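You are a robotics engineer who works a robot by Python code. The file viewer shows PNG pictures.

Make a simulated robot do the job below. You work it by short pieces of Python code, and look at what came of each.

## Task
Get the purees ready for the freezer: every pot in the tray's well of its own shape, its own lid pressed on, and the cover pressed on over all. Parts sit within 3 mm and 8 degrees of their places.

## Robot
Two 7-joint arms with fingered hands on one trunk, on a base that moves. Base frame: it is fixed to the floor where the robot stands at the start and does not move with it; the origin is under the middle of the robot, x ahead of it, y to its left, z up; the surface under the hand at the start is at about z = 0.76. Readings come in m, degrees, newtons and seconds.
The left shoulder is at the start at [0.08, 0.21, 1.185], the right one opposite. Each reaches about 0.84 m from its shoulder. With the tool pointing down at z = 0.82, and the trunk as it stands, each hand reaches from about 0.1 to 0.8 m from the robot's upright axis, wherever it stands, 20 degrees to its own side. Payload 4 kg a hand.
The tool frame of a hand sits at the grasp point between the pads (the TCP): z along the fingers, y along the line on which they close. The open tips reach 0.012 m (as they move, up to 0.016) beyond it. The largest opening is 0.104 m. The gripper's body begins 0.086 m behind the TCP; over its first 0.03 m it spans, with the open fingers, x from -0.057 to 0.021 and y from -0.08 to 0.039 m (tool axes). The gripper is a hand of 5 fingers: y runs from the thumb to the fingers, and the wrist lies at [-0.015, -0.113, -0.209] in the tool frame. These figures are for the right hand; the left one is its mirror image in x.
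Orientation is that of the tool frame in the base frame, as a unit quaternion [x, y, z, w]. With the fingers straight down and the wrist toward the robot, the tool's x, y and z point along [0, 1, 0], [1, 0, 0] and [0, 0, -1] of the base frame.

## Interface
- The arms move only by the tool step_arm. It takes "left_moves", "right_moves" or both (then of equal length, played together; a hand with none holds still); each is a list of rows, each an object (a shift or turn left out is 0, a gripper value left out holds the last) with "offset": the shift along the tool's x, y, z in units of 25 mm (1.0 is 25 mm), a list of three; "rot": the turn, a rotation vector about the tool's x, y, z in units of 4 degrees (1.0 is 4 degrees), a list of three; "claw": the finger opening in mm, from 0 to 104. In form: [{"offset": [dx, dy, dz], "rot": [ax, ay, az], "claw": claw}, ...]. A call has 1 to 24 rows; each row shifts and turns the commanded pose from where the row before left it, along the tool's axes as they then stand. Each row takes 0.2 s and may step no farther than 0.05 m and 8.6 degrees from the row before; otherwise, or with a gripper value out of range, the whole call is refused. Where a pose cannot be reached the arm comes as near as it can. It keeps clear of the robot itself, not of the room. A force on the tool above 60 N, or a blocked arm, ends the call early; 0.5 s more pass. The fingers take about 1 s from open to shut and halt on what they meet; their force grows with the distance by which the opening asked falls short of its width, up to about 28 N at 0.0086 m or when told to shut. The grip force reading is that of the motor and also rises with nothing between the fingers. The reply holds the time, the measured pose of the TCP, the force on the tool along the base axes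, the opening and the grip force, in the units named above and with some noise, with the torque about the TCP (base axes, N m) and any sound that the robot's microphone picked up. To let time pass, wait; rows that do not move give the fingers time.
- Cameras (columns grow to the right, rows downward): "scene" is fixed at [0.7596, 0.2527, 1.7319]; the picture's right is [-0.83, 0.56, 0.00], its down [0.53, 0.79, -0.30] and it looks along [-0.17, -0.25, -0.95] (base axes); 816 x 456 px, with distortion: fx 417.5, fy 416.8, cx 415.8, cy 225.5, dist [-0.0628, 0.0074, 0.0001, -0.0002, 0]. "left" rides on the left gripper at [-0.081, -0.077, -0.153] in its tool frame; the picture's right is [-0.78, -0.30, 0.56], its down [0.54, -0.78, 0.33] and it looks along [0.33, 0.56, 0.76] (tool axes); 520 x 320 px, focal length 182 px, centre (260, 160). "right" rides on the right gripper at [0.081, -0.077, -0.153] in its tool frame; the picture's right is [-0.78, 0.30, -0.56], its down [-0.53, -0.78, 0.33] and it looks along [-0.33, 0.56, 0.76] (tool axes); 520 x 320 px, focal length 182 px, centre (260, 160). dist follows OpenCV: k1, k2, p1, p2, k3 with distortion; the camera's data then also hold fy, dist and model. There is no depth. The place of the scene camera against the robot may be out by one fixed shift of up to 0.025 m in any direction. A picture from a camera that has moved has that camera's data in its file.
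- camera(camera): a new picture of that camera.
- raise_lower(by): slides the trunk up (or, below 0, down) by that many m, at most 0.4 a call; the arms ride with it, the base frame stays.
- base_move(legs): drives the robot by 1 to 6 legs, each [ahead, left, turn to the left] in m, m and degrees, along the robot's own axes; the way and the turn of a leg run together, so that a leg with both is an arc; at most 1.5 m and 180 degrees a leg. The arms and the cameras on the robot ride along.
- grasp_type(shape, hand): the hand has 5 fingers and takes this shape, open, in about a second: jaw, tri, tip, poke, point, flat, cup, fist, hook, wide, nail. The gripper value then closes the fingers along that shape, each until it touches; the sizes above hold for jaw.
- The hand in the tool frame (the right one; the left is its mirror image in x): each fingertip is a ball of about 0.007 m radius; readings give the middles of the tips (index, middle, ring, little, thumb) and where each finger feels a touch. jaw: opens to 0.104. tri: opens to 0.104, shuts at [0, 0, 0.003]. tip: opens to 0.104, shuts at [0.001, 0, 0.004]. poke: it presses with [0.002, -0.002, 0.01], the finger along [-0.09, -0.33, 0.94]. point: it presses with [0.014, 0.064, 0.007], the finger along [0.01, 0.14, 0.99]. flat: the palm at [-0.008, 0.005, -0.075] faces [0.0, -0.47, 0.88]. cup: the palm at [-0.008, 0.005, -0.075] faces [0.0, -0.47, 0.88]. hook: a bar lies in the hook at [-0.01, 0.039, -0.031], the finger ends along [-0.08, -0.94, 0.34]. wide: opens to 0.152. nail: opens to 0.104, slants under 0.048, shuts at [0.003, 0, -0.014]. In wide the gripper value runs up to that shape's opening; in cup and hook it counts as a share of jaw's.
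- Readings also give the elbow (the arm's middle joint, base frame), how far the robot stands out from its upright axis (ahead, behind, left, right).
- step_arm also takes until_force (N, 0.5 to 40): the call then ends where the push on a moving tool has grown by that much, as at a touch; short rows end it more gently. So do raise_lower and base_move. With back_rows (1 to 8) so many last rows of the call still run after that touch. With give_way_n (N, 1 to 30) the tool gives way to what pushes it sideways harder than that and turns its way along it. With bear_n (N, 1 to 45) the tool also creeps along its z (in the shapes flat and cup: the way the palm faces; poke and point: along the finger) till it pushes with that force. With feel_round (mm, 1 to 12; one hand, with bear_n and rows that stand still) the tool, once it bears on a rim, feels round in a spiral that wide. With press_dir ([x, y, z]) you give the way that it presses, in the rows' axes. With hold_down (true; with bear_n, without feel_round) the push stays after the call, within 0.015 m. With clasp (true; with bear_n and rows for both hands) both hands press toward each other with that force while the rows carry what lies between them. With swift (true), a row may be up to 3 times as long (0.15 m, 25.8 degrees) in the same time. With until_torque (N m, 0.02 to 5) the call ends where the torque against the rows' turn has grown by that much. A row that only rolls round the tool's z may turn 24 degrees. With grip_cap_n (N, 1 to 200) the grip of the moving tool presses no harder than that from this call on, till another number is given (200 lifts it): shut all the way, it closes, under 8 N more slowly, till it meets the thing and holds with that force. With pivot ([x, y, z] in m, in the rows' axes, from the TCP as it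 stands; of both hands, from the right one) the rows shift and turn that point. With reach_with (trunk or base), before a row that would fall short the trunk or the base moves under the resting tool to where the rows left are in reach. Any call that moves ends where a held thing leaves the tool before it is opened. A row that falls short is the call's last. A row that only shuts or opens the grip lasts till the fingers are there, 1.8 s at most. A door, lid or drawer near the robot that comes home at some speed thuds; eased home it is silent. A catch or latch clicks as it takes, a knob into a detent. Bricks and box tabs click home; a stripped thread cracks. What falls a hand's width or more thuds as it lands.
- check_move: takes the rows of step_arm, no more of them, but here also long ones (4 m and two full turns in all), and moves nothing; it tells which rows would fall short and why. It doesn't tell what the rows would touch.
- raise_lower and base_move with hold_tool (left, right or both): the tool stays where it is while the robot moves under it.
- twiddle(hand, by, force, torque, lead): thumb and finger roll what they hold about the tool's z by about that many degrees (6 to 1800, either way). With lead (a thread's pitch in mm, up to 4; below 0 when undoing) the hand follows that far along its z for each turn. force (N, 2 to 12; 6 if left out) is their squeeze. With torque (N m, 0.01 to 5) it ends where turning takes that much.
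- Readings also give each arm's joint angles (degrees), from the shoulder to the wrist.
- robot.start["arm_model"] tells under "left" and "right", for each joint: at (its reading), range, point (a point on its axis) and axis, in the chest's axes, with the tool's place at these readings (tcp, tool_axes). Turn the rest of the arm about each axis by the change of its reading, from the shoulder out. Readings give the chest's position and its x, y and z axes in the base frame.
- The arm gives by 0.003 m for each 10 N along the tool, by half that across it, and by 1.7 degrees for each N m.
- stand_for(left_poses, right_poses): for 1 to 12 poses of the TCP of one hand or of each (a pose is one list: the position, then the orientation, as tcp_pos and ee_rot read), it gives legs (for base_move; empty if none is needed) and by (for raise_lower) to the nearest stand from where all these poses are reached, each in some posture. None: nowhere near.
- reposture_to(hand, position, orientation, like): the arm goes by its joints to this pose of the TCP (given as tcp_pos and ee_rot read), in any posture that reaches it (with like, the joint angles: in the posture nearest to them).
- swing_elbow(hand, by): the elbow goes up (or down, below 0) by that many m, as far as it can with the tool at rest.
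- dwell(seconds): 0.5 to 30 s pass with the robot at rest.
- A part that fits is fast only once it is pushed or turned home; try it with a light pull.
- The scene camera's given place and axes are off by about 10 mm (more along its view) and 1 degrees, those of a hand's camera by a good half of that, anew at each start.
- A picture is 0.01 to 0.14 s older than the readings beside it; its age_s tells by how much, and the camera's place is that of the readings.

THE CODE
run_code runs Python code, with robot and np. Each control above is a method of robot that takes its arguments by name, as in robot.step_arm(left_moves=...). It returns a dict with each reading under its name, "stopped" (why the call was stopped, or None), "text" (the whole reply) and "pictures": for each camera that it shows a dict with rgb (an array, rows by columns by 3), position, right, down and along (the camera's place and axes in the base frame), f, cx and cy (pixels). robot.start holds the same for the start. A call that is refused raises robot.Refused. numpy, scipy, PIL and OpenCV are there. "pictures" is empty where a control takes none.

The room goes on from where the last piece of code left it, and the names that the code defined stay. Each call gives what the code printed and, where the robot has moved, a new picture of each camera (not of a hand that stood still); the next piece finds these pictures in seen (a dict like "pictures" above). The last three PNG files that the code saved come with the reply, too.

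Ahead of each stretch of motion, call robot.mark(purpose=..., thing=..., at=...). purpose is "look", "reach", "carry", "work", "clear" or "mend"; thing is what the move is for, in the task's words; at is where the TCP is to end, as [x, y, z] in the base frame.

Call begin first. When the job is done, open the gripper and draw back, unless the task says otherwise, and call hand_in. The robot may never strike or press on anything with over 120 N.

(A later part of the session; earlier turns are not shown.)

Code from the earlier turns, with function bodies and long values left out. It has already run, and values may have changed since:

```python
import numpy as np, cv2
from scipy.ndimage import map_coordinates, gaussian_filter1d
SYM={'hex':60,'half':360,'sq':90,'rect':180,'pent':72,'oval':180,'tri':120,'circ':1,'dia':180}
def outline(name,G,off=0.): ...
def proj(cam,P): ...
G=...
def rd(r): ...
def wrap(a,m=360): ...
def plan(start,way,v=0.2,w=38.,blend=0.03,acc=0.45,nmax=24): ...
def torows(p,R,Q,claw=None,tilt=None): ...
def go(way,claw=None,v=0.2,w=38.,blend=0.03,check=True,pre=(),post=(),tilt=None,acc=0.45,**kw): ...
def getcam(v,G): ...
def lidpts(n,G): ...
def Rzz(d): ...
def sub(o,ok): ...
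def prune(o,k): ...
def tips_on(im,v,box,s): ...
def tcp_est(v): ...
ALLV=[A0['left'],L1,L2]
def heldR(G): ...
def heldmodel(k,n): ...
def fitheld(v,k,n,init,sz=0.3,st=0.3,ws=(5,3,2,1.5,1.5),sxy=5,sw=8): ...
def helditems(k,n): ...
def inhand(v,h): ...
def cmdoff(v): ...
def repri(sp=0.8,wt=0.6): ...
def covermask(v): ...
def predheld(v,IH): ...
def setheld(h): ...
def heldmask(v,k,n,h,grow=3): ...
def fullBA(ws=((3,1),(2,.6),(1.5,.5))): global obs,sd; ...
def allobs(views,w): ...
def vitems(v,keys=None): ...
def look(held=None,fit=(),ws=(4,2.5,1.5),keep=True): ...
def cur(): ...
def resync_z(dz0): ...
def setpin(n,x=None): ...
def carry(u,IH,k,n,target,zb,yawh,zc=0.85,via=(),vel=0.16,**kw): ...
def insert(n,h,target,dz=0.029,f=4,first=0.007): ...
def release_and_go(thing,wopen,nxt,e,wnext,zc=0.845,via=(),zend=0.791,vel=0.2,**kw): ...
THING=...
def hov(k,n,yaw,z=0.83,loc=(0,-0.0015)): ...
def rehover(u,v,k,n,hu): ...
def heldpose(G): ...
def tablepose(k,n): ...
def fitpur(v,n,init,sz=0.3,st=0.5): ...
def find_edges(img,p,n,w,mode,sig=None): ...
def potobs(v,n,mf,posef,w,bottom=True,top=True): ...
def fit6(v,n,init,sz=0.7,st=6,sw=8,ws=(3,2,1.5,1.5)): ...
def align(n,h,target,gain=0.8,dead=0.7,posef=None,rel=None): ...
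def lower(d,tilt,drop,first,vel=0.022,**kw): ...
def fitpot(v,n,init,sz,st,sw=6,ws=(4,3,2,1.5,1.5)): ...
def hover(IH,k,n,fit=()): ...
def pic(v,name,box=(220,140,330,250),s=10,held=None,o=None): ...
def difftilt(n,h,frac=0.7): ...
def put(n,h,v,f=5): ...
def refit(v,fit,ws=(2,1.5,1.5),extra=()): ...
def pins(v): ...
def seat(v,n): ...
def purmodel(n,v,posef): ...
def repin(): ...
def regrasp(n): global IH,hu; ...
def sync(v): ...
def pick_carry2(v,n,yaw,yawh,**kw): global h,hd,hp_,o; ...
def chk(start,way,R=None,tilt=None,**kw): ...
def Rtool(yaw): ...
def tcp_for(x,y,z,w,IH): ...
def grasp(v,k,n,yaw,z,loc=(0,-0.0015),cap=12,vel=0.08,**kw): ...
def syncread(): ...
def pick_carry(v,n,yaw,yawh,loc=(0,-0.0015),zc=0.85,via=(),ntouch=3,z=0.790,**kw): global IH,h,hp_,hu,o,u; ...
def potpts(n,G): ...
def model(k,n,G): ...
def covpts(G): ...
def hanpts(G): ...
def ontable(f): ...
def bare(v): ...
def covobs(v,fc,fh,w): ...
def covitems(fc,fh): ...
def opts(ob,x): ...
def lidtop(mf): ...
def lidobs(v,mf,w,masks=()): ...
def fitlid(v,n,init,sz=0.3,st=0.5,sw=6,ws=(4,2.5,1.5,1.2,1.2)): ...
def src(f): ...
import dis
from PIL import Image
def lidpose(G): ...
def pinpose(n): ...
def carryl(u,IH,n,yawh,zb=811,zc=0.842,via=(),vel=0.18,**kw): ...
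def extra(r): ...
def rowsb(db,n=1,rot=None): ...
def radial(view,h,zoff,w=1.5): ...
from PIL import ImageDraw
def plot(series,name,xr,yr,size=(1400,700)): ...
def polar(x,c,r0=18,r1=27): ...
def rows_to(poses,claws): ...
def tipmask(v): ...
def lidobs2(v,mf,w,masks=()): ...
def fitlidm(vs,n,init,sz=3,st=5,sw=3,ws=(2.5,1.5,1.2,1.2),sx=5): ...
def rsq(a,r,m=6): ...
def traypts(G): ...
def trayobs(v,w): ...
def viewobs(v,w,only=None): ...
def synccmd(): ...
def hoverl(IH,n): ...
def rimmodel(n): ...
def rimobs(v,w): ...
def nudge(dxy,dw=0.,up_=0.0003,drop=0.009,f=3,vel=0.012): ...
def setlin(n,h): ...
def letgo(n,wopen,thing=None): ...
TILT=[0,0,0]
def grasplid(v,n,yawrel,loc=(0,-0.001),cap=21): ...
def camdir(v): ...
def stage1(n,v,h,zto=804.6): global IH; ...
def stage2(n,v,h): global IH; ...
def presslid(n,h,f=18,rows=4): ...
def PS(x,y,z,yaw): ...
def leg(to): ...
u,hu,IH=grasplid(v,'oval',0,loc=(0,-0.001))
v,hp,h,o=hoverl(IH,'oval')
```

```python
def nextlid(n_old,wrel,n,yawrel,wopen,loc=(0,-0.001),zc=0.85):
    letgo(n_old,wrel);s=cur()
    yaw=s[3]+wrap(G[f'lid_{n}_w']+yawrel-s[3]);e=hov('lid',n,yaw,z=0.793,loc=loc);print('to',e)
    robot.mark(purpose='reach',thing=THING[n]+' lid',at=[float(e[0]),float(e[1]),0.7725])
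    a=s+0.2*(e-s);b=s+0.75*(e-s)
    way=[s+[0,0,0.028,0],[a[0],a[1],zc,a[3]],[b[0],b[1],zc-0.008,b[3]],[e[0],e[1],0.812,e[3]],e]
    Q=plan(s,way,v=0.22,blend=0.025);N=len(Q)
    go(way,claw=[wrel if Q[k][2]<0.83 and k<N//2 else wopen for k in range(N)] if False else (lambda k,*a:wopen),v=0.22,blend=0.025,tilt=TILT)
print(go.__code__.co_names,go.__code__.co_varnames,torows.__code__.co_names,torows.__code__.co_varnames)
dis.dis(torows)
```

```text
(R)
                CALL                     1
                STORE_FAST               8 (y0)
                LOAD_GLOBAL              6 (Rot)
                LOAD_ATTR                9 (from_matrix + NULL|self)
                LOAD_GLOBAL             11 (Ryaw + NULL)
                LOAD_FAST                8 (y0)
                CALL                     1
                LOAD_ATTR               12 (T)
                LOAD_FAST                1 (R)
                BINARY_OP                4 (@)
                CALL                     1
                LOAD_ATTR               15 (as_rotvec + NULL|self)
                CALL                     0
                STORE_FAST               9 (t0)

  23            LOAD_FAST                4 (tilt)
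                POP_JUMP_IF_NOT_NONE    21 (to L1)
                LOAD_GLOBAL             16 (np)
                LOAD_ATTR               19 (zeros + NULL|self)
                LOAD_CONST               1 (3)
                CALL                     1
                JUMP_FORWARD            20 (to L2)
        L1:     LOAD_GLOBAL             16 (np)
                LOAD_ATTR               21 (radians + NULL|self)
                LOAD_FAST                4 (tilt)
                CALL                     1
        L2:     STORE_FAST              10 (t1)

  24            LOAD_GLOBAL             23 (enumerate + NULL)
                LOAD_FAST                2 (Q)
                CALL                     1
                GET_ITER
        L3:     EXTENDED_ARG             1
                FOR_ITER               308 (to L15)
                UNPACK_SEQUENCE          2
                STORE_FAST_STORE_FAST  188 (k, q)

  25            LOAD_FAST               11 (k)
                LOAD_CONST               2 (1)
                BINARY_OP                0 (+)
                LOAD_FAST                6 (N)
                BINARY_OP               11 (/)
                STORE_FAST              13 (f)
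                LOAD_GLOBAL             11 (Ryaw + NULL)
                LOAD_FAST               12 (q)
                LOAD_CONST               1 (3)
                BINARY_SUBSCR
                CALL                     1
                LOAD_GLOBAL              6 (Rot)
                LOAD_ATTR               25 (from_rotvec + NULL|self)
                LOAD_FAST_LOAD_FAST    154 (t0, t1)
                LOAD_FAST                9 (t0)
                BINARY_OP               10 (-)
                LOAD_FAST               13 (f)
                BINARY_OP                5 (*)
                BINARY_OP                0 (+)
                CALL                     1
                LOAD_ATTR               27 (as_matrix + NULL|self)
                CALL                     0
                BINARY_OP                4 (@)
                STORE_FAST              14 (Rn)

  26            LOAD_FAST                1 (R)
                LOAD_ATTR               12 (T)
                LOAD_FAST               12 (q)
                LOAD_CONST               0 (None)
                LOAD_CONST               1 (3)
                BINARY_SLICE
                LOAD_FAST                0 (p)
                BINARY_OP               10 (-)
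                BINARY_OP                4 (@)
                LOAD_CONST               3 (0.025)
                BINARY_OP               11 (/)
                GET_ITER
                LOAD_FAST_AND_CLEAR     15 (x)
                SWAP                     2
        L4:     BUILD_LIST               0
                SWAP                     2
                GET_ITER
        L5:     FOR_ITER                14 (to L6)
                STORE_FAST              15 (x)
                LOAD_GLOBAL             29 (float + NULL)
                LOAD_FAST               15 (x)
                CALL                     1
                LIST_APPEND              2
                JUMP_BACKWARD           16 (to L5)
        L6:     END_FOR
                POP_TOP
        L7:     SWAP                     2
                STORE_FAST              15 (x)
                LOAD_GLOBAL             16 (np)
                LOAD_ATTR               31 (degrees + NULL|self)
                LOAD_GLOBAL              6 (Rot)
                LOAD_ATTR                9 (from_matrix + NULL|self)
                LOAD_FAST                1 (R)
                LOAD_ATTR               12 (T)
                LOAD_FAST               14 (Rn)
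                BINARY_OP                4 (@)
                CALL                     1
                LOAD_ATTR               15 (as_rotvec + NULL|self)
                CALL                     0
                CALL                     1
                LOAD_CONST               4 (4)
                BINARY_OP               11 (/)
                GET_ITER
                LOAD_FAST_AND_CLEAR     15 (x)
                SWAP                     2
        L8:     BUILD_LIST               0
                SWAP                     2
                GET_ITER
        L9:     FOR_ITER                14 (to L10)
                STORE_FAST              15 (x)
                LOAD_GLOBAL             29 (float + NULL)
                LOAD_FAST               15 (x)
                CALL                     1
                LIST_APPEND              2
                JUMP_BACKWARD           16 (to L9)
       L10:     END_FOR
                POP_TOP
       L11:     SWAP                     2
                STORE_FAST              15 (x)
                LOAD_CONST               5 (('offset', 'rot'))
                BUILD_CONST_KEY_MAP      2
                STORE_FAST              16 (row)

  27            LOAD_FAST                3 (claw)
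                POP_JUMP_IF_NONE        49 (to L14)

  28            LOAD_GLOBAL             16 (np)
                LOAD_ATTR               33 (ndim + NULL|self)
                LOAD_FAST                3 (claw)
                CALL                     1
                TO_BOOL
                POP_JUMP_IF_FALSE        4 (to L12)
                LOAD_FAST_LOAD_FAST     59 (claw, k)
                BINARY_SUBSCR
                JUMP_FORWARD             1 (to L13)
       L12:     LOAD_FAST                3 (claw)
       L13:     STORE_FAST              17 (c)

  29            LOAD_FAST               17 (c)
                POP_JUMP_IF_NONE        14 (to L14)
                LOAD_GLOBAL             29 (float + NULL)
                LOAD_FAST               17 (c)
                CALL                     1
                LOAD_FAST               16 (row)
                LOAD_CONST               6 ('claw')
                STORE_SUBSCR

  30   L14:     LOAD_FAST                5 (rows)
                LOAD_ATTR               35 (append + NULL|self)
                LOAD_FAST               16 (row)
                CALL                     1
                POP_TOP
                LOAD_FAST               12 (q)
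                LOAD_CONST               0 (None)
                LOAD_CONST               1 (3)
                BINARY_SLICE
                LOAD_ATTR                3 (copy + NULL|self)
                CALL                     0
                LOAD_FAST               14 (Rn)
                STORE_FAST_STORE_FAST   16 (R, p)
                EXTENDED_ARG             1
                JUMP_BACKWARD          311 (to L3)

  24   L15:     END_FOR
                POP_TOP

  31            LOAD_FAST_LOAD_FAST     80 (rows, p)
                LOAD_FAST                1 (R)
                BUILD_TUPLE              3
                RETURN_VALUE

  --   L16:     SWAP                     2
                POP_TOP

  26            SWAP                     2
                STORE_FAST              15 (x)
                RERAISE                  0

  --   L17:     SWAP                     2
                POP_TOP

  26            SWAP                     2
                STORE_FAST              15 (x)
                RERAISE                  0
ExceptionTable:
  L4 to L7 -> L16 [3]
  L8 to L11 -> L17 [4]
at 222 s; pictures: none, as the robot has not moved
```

```python
def nextlid(n_old,wrel,n,yawrel,wopen,loc=(0,-0.001),zc=0.85):
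    letgo(n_old,wrel);s=cur();old=np.array([G[f'lid_{n}_{c}'] for c in 'xyw'])
    yaw=s[3]+wrap(G[f'lid_{n}_w']+yawrel-s[3]);e=np.array(hov('lid',n,yaw,z=0.793,loc=loc));print('to',e)
    robot.mark(purpose='reach',thing=THING[n]+' lid',at=[float(e[0]),float(e[1]),0.7725])
    a=s+0.2*(e-s);b=s+0.75*(e-s)
    way=[s+[0,0,0.028,0],[a[0],a[1],zc,a[3]],[b[0],b[1],zc-0.008,b[3]],[e[0],e[1],0.812,e[3]],e]
    Q=plan(s,way,v=0.22,w=38.,blend=0.025,acc=0.45);N=len(Q)
    go(way,claw=[wrel if Q[k][2]<0.83 and k<N//2 else wopen for k in range(N)],v=0.22,blend=0.025,tilt=TILT)
    v=look(fit=[('lid',n)]);pic(v,'b.png',box=(180,110,360,280),s=6)
    assert np.abs(np.array([G[f'lid_{n}_{c}'] for c in 'xyw'])-old).max()<3.5
    return v
setlin('oval',[467.2,-131.8,0,-0.8])
v=nextlid('oval',44,'sq',0,58)
u,hu,IH=grasplid(v,'sq',0,loc=(0,-0.001))
```

```text
cmd [ 467.9 -128.7  797.5] was [ 467.8 -127.5  809.6]
t 222.4 tcp [ 469.3 -129.6  805.9] yaw -1.0 tilt [-0.32  0.16] F [0.1, 0.3, 0.4] T [-0.01, -0.04, 0.01] w 0.0421 gf 0.1 stopped None
  tips [[-9.5, 27.4, 2.5], [9.7, 27.2, 2.6], [1.1, -29.8, 2.8]] q [-0.9, 29.4, -50.5, 86.7, -14.1, -96.4, 73.3] elbow [0.32, 0.1697, 0.9185] chest z 1.1874
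  > left joints allow a turn about the tool's z of: [230.0, -40.0]
[]
to [ 0.53546097  0.31265943  0.793      20.29281633]
t 225.7 tcp [534.8 312.5 789.7] yaw 20.6 tilt [ 0.18 -0.54] F [-0.5, 0.2, 0.5] T [-0.02, 0.0, 0.01] w 0.0572 gf 0.0 stopped None
  tips [[-8.6, 36.4, 3.8], [8.8, 35.6, 3.1], [1.2, -36.9, 2.8]] q [55.9, -3.8, -11.5, 111.5, -2.6, -70.8, 3.8] elbow [0.1543, 0.2085, 0.889] chest z 1.1862
  > left joints allow a turn about the tool's z of: [220.0, -80.0]
  reading-cmd [-0.7 -0.2 -3.3] rows 14
view 70 [-0.32  0.19  0.39 -0.01 -0.   -0.  ] sd [0.37 0.29 0.59] tcp_est [535.1 312.8 790.3]
  res {'lid_sq': (33, 0.06), 'lid_tri': (80, 0.11)}
  fit {'lid_sq_x': (535.7, 0.1, 0.4), 'lid_sq_y': (312.5, 0.2, 0.5), 'lid_sq_w': (20.4, 0.1, 1.5)}
lid [535.5 311.8 761.6  20.2   0.1  -0.1] [0.21 0.26 0.45 0.68 0.28 0.28] n 102 res 0.18 mean -0.12
corr [ 1.4 -0.7  0.  -0.3]
t 227.5 tcp [537.4 313.2 773.2] yaw 20.0 tilt [-0.04 -0.25] F [-0.4, 1.0, 1.7] T [0.04, -0.06, 0.02] w 0.0572 gf 0.0 stopped stopped in row 6 (left hand): the force on the tool changed by as much as was asked; the commanded pose now lies on the row's line, as far along as the tool got
  tips [[-8.6, 36.4, 3.8], [9.0, 35.6, 3.7], [1.2, -36.9, 2.8]] q [55.6, -4.9, -11.1, 108.9, -2.5, -67.0, 3.2] elbow [0.1475, 0.2038, 0.8895] chest z 1.1862
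  > left_touch: [-, [0.0129, 0.0359, 0.0124], -, -, -]
  > left joints allow a turn about the tool's z of: [220.0, -90.0]
  > stopped in row 6 (left hand): the force on the tool changed by as much as was asked; the commanded pose now lies on the row's line, as far along as the tool got
contact z 0.7732 tip z 0.0038
t 229.0 tcp [536.9 310.9 772.2] yaw 20.0 tilt [-0.01 -0.41] F [1.7, -0.6, 2.8] T [0.0, -0.07, 0.01] w 0.0405 gf 21.2 stopped None
  tips [[-7.9, 28.0, 3.3], [8.2, 27.7, 4.2], [0.0, -29.5, 2.7]] q [55.6, -5.0, -11.1, 108.9, -2.5, -67.0, 3.2] elbow [0.1475, 0.2038, 0.8895] chest z 1.1862
  > left_mean force: [0.48, 0.39, 2.28]
  > left_touch: [[-0.0082, 0.0243, 0.0048], [0.0091, 0.0237, 0.0034], -, -, [0.0002, -0.0243, 0.0031]]
  > left joints allow a turn about the tool's z of: [220.0, -90.0]
view 71 [-0.17  0.02 -0.09 -0.01 -0.02 -0.  ] sd [0.39 0.29 0.62] tcp_est [536.8 311.8 772.1]
  res {'lid_tri': (66, 0.1)}
lid [536.4 311.8 761.2  19.2   0.1   0. ] [0.24 0.26 0.39 0.71 0.45 0.42] n 85 res 0.15 mean -0.02
inhand [ 0.2 -0.5 10.9] -0.7
at 229 s; pictures: scene, left, b.png, a.png
```

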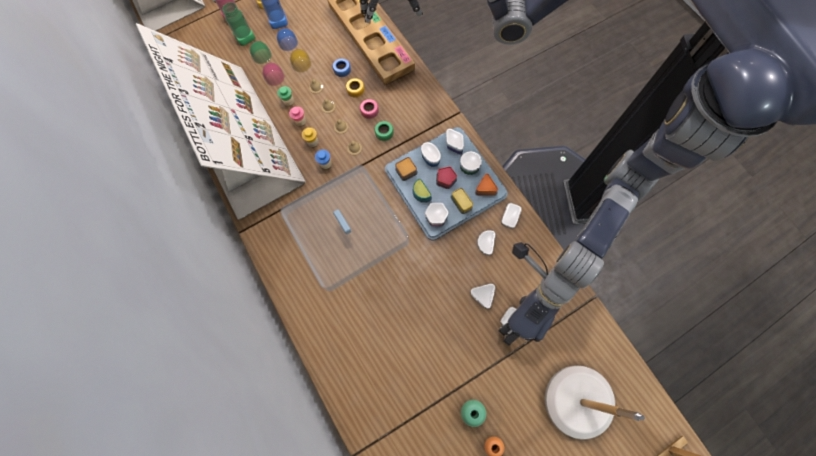

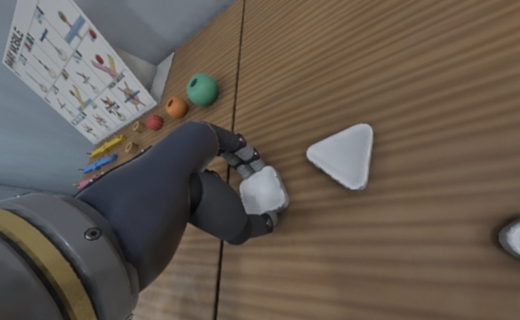

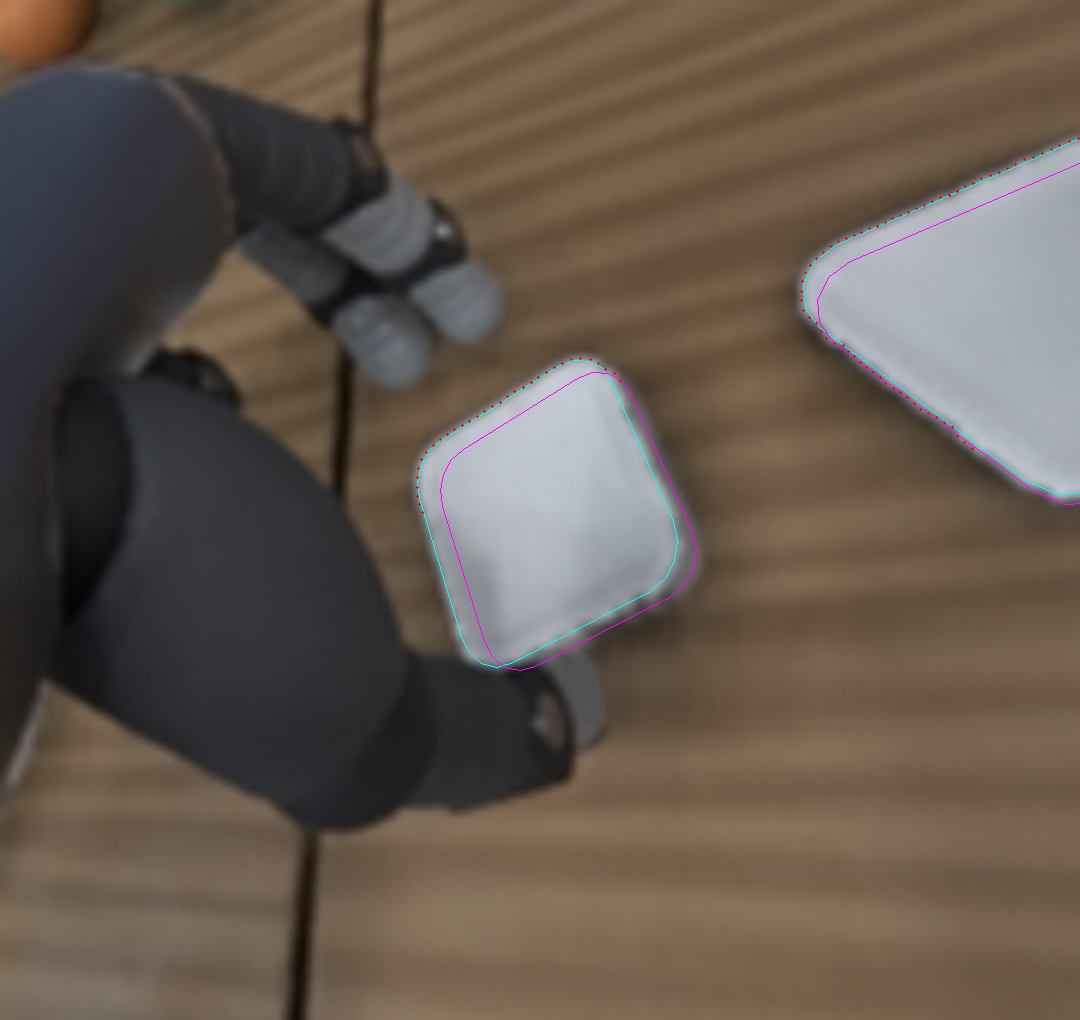

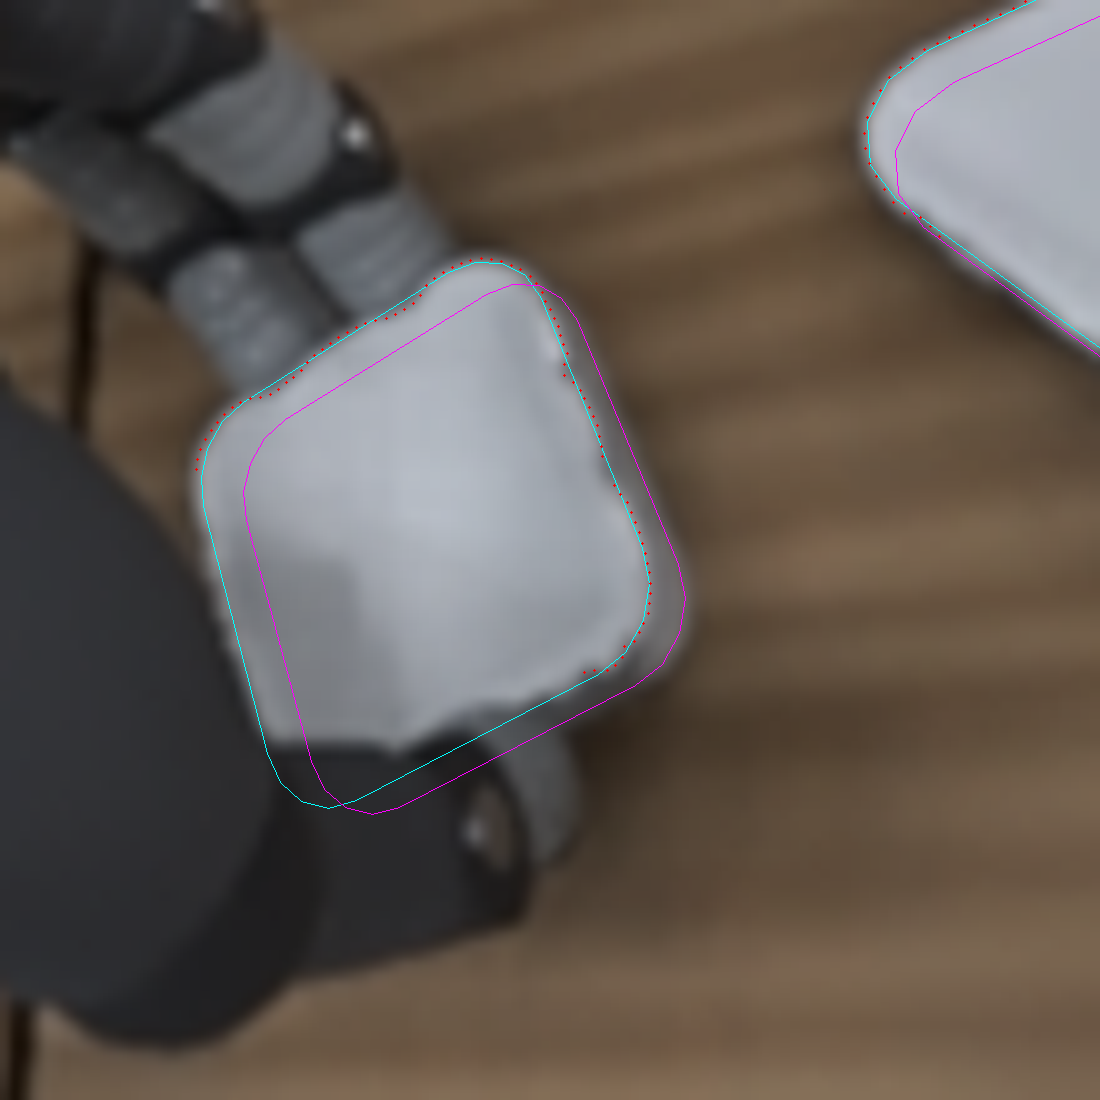

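```python
byid={x['id']:x for x in ALLV if 'id' in x and x['name']=='left'}
def crop(x,n,z=None,half=34,px=5.5,gain=1.4,pose=None):
    z=z or G['zt']+G['zf']+G['hp'];cam=getcam(x,G);p=pinpose(n) if pose is None else pose;c=np.array([p[0],p[1],z])/1e3;N=int(2*half*px)
    g=half-(np.arange(N)+0.5)/px;gx,gy=np.meshgrid(g,g);P=np.c_[gy.ravel(),gx.ravel(),np.zeros(gx.size)]/1e3+c
    q=proj(cam,P);im=np.stack([map_coordinates(x['rgb'][...,k].astype(float),[q[:,1],q[:,0]],order=3) for k in range(3)],-1).reshape(N,N,3)
    im=Image.fromarray(np.clip(im*gain,0,255).astype(np.uint8));D=ImageDraw.Draw(im);o=outline(n,G,0)@Rzz(p[2])[:2,:2].T
    D.line([((half-b)*px-.5,(half-a)*px-.5) for a,b in np.vstack([o,o[:1]])],fill='white');D.text((4,4),f"{n} {x['id']}",fill='yellow');return im
def sheet(l,name,nc=4):
    w=l[0].size[0];W_=Image.new('RGB',(w*nc,w*((len(l)+nc-1)//nc)))
    for i,im in enumerate(l):W_.paste(im,(w*(i%nc),w*(i//nc)))
    W_.save(name)
sheet([crop(byid[i],'sq') for i in (58,60,31,65,67,21,24,55)]+[crop(byid[i],'tri',half=34) for i in (62,45,46,31)],'a.png')
```

```text
at 229 s; pictures: a.png
```

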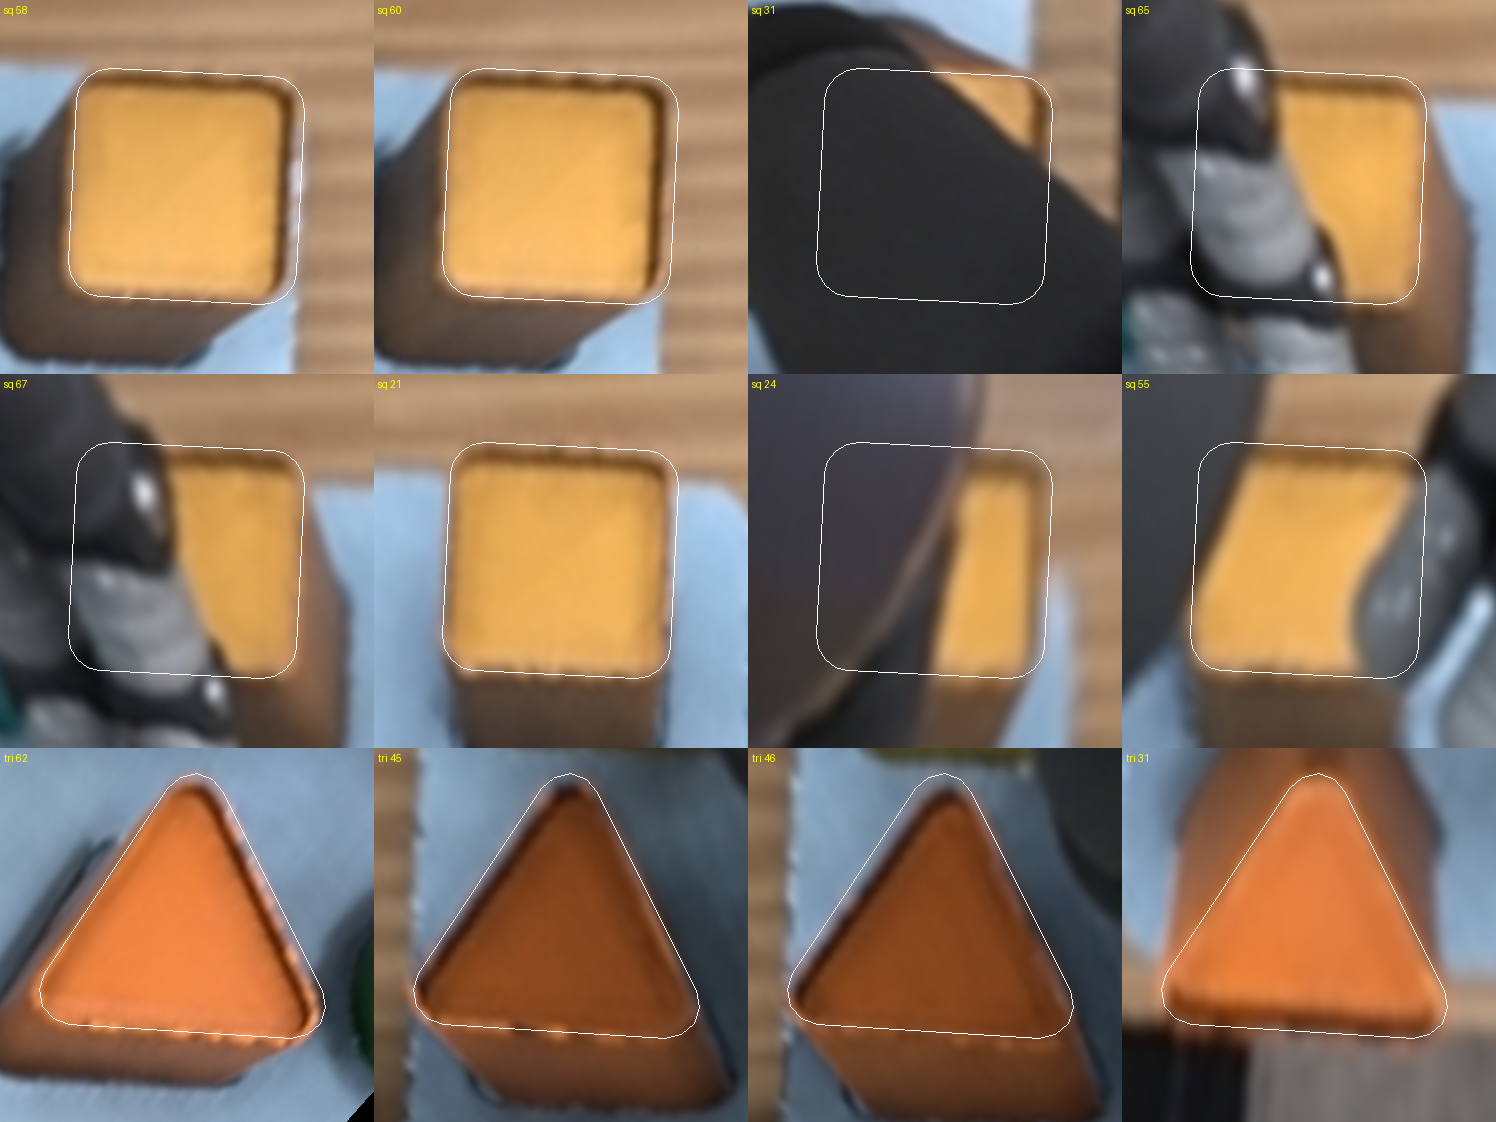

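```python
OFFS={'sq':np.array([-0.35,0.1,0]),'tri':np.array([-0.9,0.1,0])}
def target(n): return pinpose(n)+OFFS.get(n,0)
def carryl(u,IH,n,yawh,zb=810,zc=0.842,via=(),vel=0.2,short=0.003,**kw):
    sync(u);x,y,w=target(n)
    w=yawh+IH['w']+wrap(w-(yawh+IH['w']),SYM[n])
    e=tcp_for(x,y,zb,w,IH);s=cur();dr=(e-s)[:2]/np.linalg.norm((e-s)[:2]);print('to',np.round(e,4))
    robot.mark(purpose='carry',thing=THING[n]+' lid',at=[float(e[0]),float(e[1]),0.808])
    e[:2]-=short*dr
    a=s+0.25*(e-s);b=s+0.8*(e-s)
    if not via:via=[[a[0],a[1],zc,a[3]],[b[0],b[1],zc+0.003,b[3]]]
    way=[s+[0,0,0.025,0]]+[list(a) for a in via]+[[e[0],e[1],e[2]+0.014,e[3]],e]
    r=go(way,v=vel,blend=0.025,tilt=TILT,**kw)
    return hoverl(IH,n)
def stage1(n,v,h,zto=804.6):
    global IH
    d,tilt,zb=align(n,h,target(n)+np.r_[0.15*camdir(v),0],gain=0.6,dead=1.2,posef=lidpose,rel=v)
    lower(d,tilt,(zb-zto)/1e3,0.003,vel=0.02,until_force=3)
    IH=inhand(v,h);IH['w']=wrap(IH['w']);return hoverl(IH,n)
def stage2(n,v,h,gain=0.7):
    global IH
    d,tilt,zb=align(n,h,target(n)+np.r_[0.15*camdir(v),0],gain=0.3,dead=1.5,posef=lidpose,rel=v);d=d*gain
    dz=lower(d,tilt,(zb-793.5)/1e3,0.0005,vel=0.013,until_force=3,give_way_n=1.2);print('lid bottom',zb-dz)
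    IH=inhand(v,h);IH['w']=wrap(IH['w']);return hoverl(IH,n)
v,hp,h,o=carryl(u,IH,'sq',-2,zc=0.842,vel=0.22)
pic(v,'b.png',box=(190,100,390,280),s=6,held=('lid','sq'),o=o)
assert np.linalg.norm(h[:2]-pinpose('sq')[:2])<6 and abs(h[4])<4 and abs(h[5])<4
v,hp,h,o=stage1('sq',v,h)
pic(v,'a.png',box=(220,140,330,250),s=10,held=('lid','sq'),o=o)
```

```text
to [ 0.5392 -0.1343  0.8209 -2.1303]
t 232.3 tcp [ 538.5 -133.   820.9] yaw -1.9 tilt [ 0.24 -0.09] F [-0.7, 0.7, -0.6] T [-0.04, 0.0, 0.01] w 0.0392 gf 21.1 stopped None
  tips [[-8.8, 28.2, 3.5], [8.2, 27.7, 4.2], [-0.2, -30.2, 3.3]] q [-1.3, 34.7, -40.0, 79.5, -11.4, -90.4, 63.3] elbow [0.3373, 0.1564, 0.9304] chest z 1.1861
  > left_touch: [[-0.009, 0.0235, 0.0037], [0.0089, 0.0229, 0.0041], -, -, [0.0, -0.0252, 0.0029]]
  > left joints allow a turn about the tool's z of: [160.0, -90.0]
  reading-cmd [-0.7 -1.7  0. ] rows 14
view 72 [ 0.11 -0.42  0.64  0.03 -0.02  0.02] sd [0.29 0.3  0.34] tcp_est [ 538.6 -133.   821.1]
  res {'pin_pent': (71, 0.6), 'lid_half': (16, 0.14), 'lin_oval': (88, 0.33), 'lin_hex': (10, 0.21), 'pin_rect': (46, 0.26), 'tray_x': (64, 0.27)}
pred [ 538.1 -132.8  810.3   -2.6    0.     0. ]
lid [ 537.4 -133.5  810.4   -2.6   -0.3   -0.1] [0.27 0.21 0.39 0.6  0.87 0.72] [(80, 0.05, 0.14), (46, -0.15, 0.17)]
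pot  [ 539.1 -134.1   -2.8]
corr [ 1.28 -0.67  0.   -0.29] tilt [ 0.  0. -0.]
t 233.2 tcp [ 541.4 -133.8  815.8] yaw -1.9 tilt [ 0.24 -0.09] F [0.2, 1.4, -0.1] T [0.02, 0.01, 0.01] w 0.0392 gf 21.0 stopped None
  tips [[-8.8, 28.2, 3.5], [8.2, 27.7, 4.2], [-0.2, -30.2, 3.3]] q [-1.4, 34.5, -40.0, 78.4, -11.5, -89.2, 63.6] elbow [0.3347, 0.1558, 0.9303] chest z 1.1861
  > left_touch: [[-0.0082, 0.0235, 0.0034], [0.0081, 0.0225, 0.0041], -, -, [-0.0004, -0.0255, 0.0029]]
  > left joints allow a turn about the tool's z of: [160.0, -90.0]
view 73 [ 1.2  -0.7  -0.78  0.02  0.    0.01] sd [0.29 0.3  0.31] tcp_est [ 540.6 -134.4  815.8]
  res {'pin_pent': (58, 0.41), 'pin_half': (14, 0.25), 'lid_half': (13, 0.16), 'lin_oval': (90, 0.37), 'lin_hex': (8, 0.24), 'pin_rect': (42, 0.35), 'tray_x': (64, 0.22)}
pred [ 539.4 -134.8  805.    -2.6    0.     0. ]
lid [ 539.3 -134.9  805.1   -2.6   -0.6   -0.1] [0.26 0.21 0.39 0.6  0.88 0.72] [(80, 0.05, 0.15), (46, -0.14, 0.14)]
pot  [ 539.1 -134.1   -2.8]
at 233 s; pictures: scene, left, b.png, a.png
```

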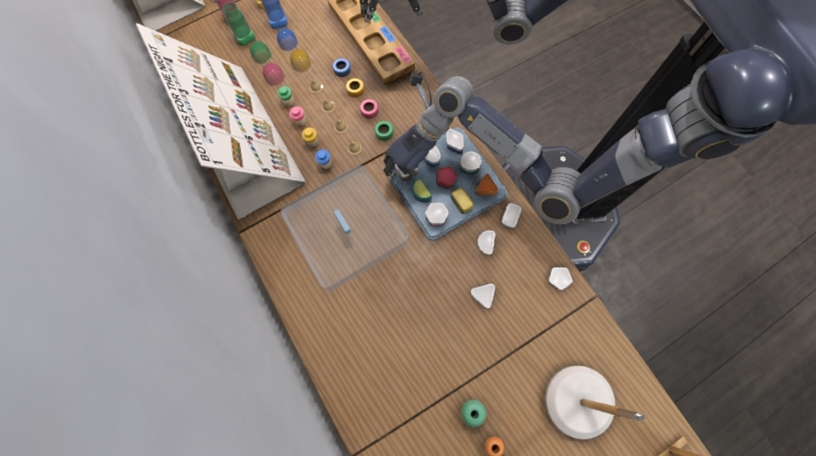

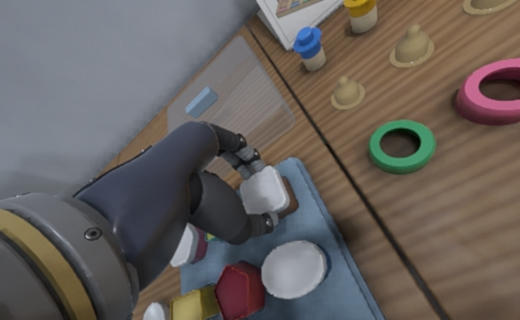

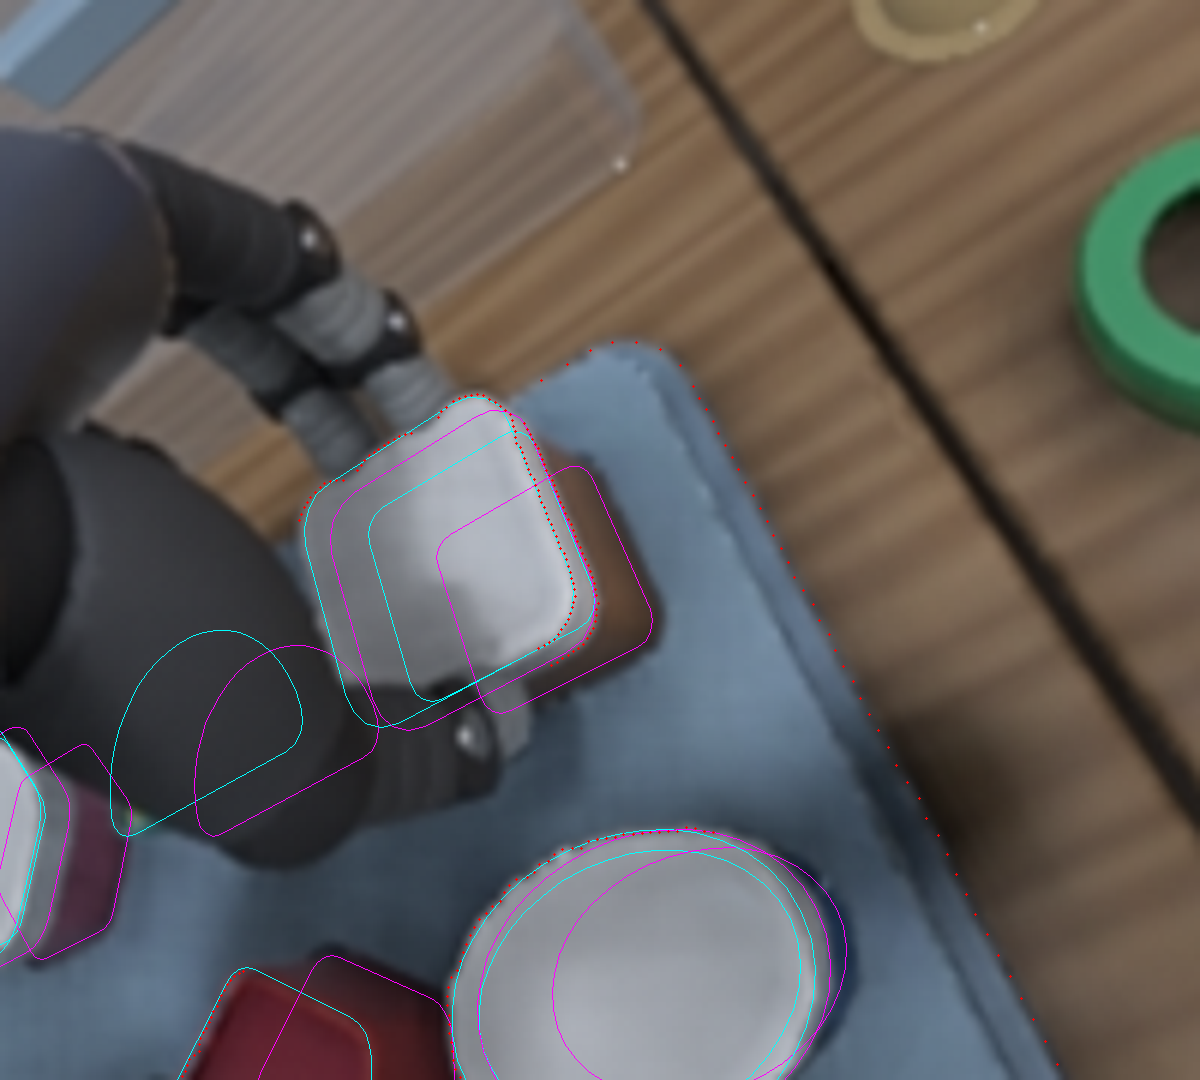

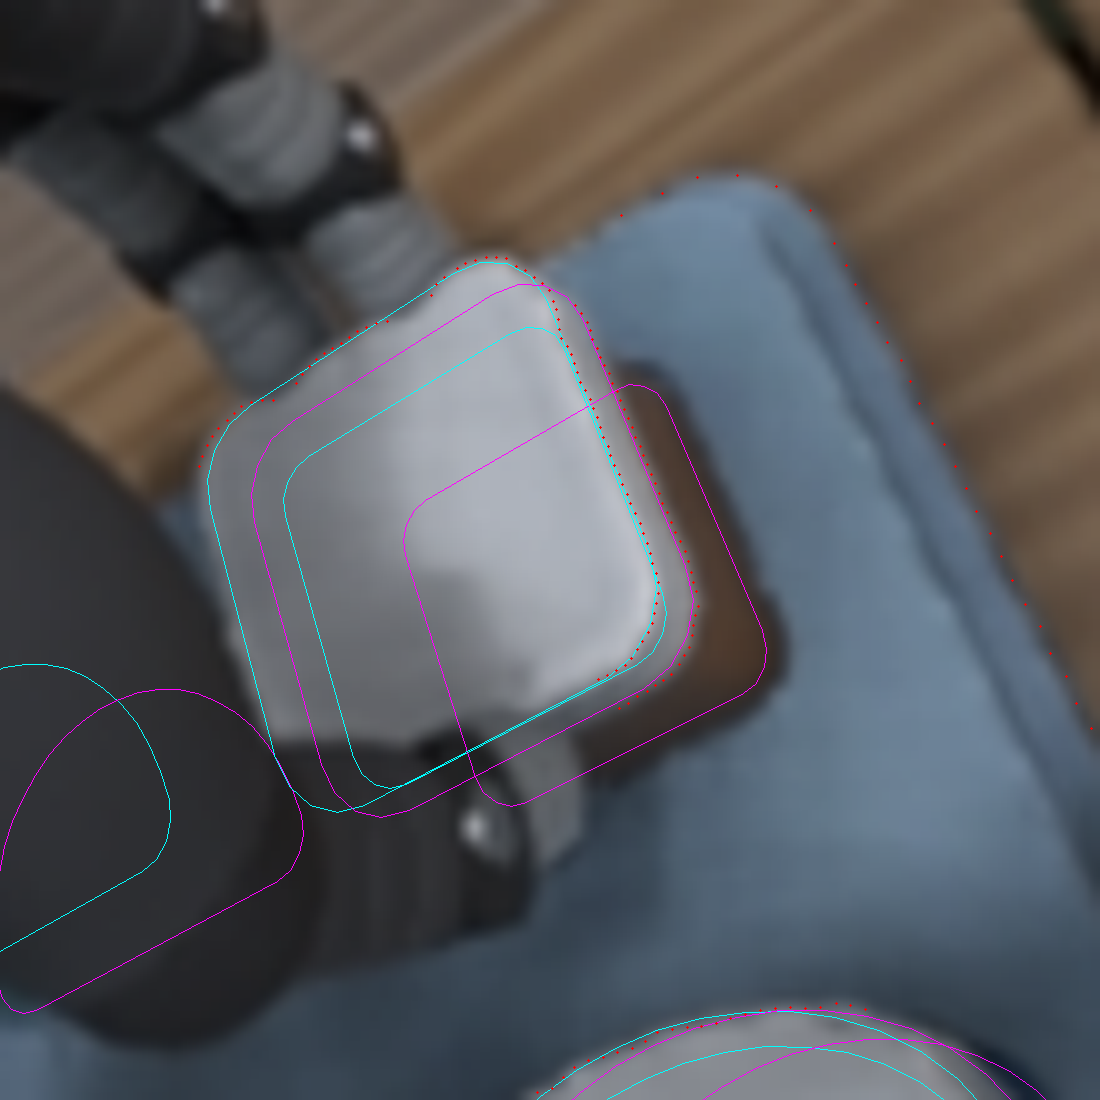

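```python
v,hp,h,o=stage2('sq',v,h,gain=0.6)
pic(v,'b.png',box=(220,140,330,250),s=10,held=('lid','sq'),o=o)
ok=False
if h[2]<799.6 and np.hypot(*h[4:6])<3:vp,h2,ok=presslid('sq',h);print(ok)
```

```text
corr [-0.61  0.81  0.   -0.21] tilt [0. 0. 0.]
t 234.9 tcp [ 538.6 -132.8  809.1] yaw -2.4 tilt [ 0.24 -0.09] F [0.2, 0.7, 1.1] T [0.0, 0.01, 0.04] w 0.0392 gf 20.8 stopped stopped in row 6 (left hand): the force on the tool changed by as much as was asked; the commanded pose now lies on the row's line, as far along as the tool got
  tips [[-8.8, 28.2, 3.5], [9.2, 27.8, 4.1], [-0.2, -30.2, 3.3]] q [-1.2, 33.7, -40.1, 78.1, -11.8, -88.1, 63.4] elbow [0.3329, 0.1589, 0.9299] chest z 1.186
  > left_touch: [[-0.0087, 0.0232, 0.0039], [0.0084, 0.0238, 0.0043], -, -, [0.0006, -0.0249, 0.0027]]
  > left joints allow a turn about the tool's z of: [160.0, -90.0]
  > stopped in row 6 (left hand): the force on the tool changed by as much as was asked; the commanded pose now lies on the row's line, as far along as the tool got
lid bottom 798.434050775408
view 74 [-0.16  0.18 -0.18  0.04 -0.03  0.02] sd [0.29 0.28 0.3 ] tcp_est [ 539.6 -133.7  809.3]
  res {'pin_pent': (57, 0.75), 'pin_half': (18, 0.29), 'lid_half': (8, 0.26), 'lin_oval': (93, 0.38), 'lin_hex': (6, 0.48), 'pin_rect': (41, 0.15), 'tray_x': (67, 0.21)}
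pred [ 538.3 -134.2  798.6   -3.1    0.     0. ]
lid [ 538.3 -134.3  798.7   -2.7   -0.7    0.1] [0.27 0.22 0.39 0.6  0.89 0.7 ] [(86, 0.09, 0.17), (47, -0.24, 0.24)]
pot  [ 539.1 -134.1   -2.8]
t 235.9 tcp [ 540.7 -132.9  806.6] yaw -2.6 tilt [-0.26 -0.56] F [-1.8, 1.5, 15.9] T [0.03, 0.01, 0.03] w 0.0396 gf 21.0 stopped None
  tips [[-8.8, 28.2, 3.5], [9.4, 27.1, 3.2], [-0.2, -30.2, 3.3]] q [-1.2, 33.4, -40.1, 77.5, -12.3, -86.7, 63.7] elbow [0.3313, 0.1603, 0.9301] chest z 1.1864
  > left_mean force: [-1.19, 0.48, 10.59]
  > left_touch: [[-0.0097, 0.0233, 0.0036], [0.0095, 0.0233, 0.0027], -, -, [0.0006, -0.0251, 0.0035]]
  > left joints allow a turn about the tool's z of: [160.0, -90.0]
  > heard: snap
['heard: snap']
view 75 [-0.34  0.08 -0.22  0.01 -0.03 -0.04] sd [0.29 0.28 0.29] tcp_est [ 540.5 -134.1  806.1]
  res {'pin_pent': (55, 0.55), 'pin_half': (23, 0.32), 'lin_oval': (95, 0.34), 'pin_rect': (40, 0.22), 'tray_x': (67, 0.23)}
pred [ 539.3 -134.7  795.4   -3.2    0.     0. ]
lid [ 538.8 -134.6  797.7   -2.9   -1.4   -0.6] [0.53 0.34 0.93 0.61 1.03 0.88] [(88, 0.04, 0.1), (45, -0.18, 0.19)]
True
at 236 s; pictures: scene, left, b.png, a.png
```

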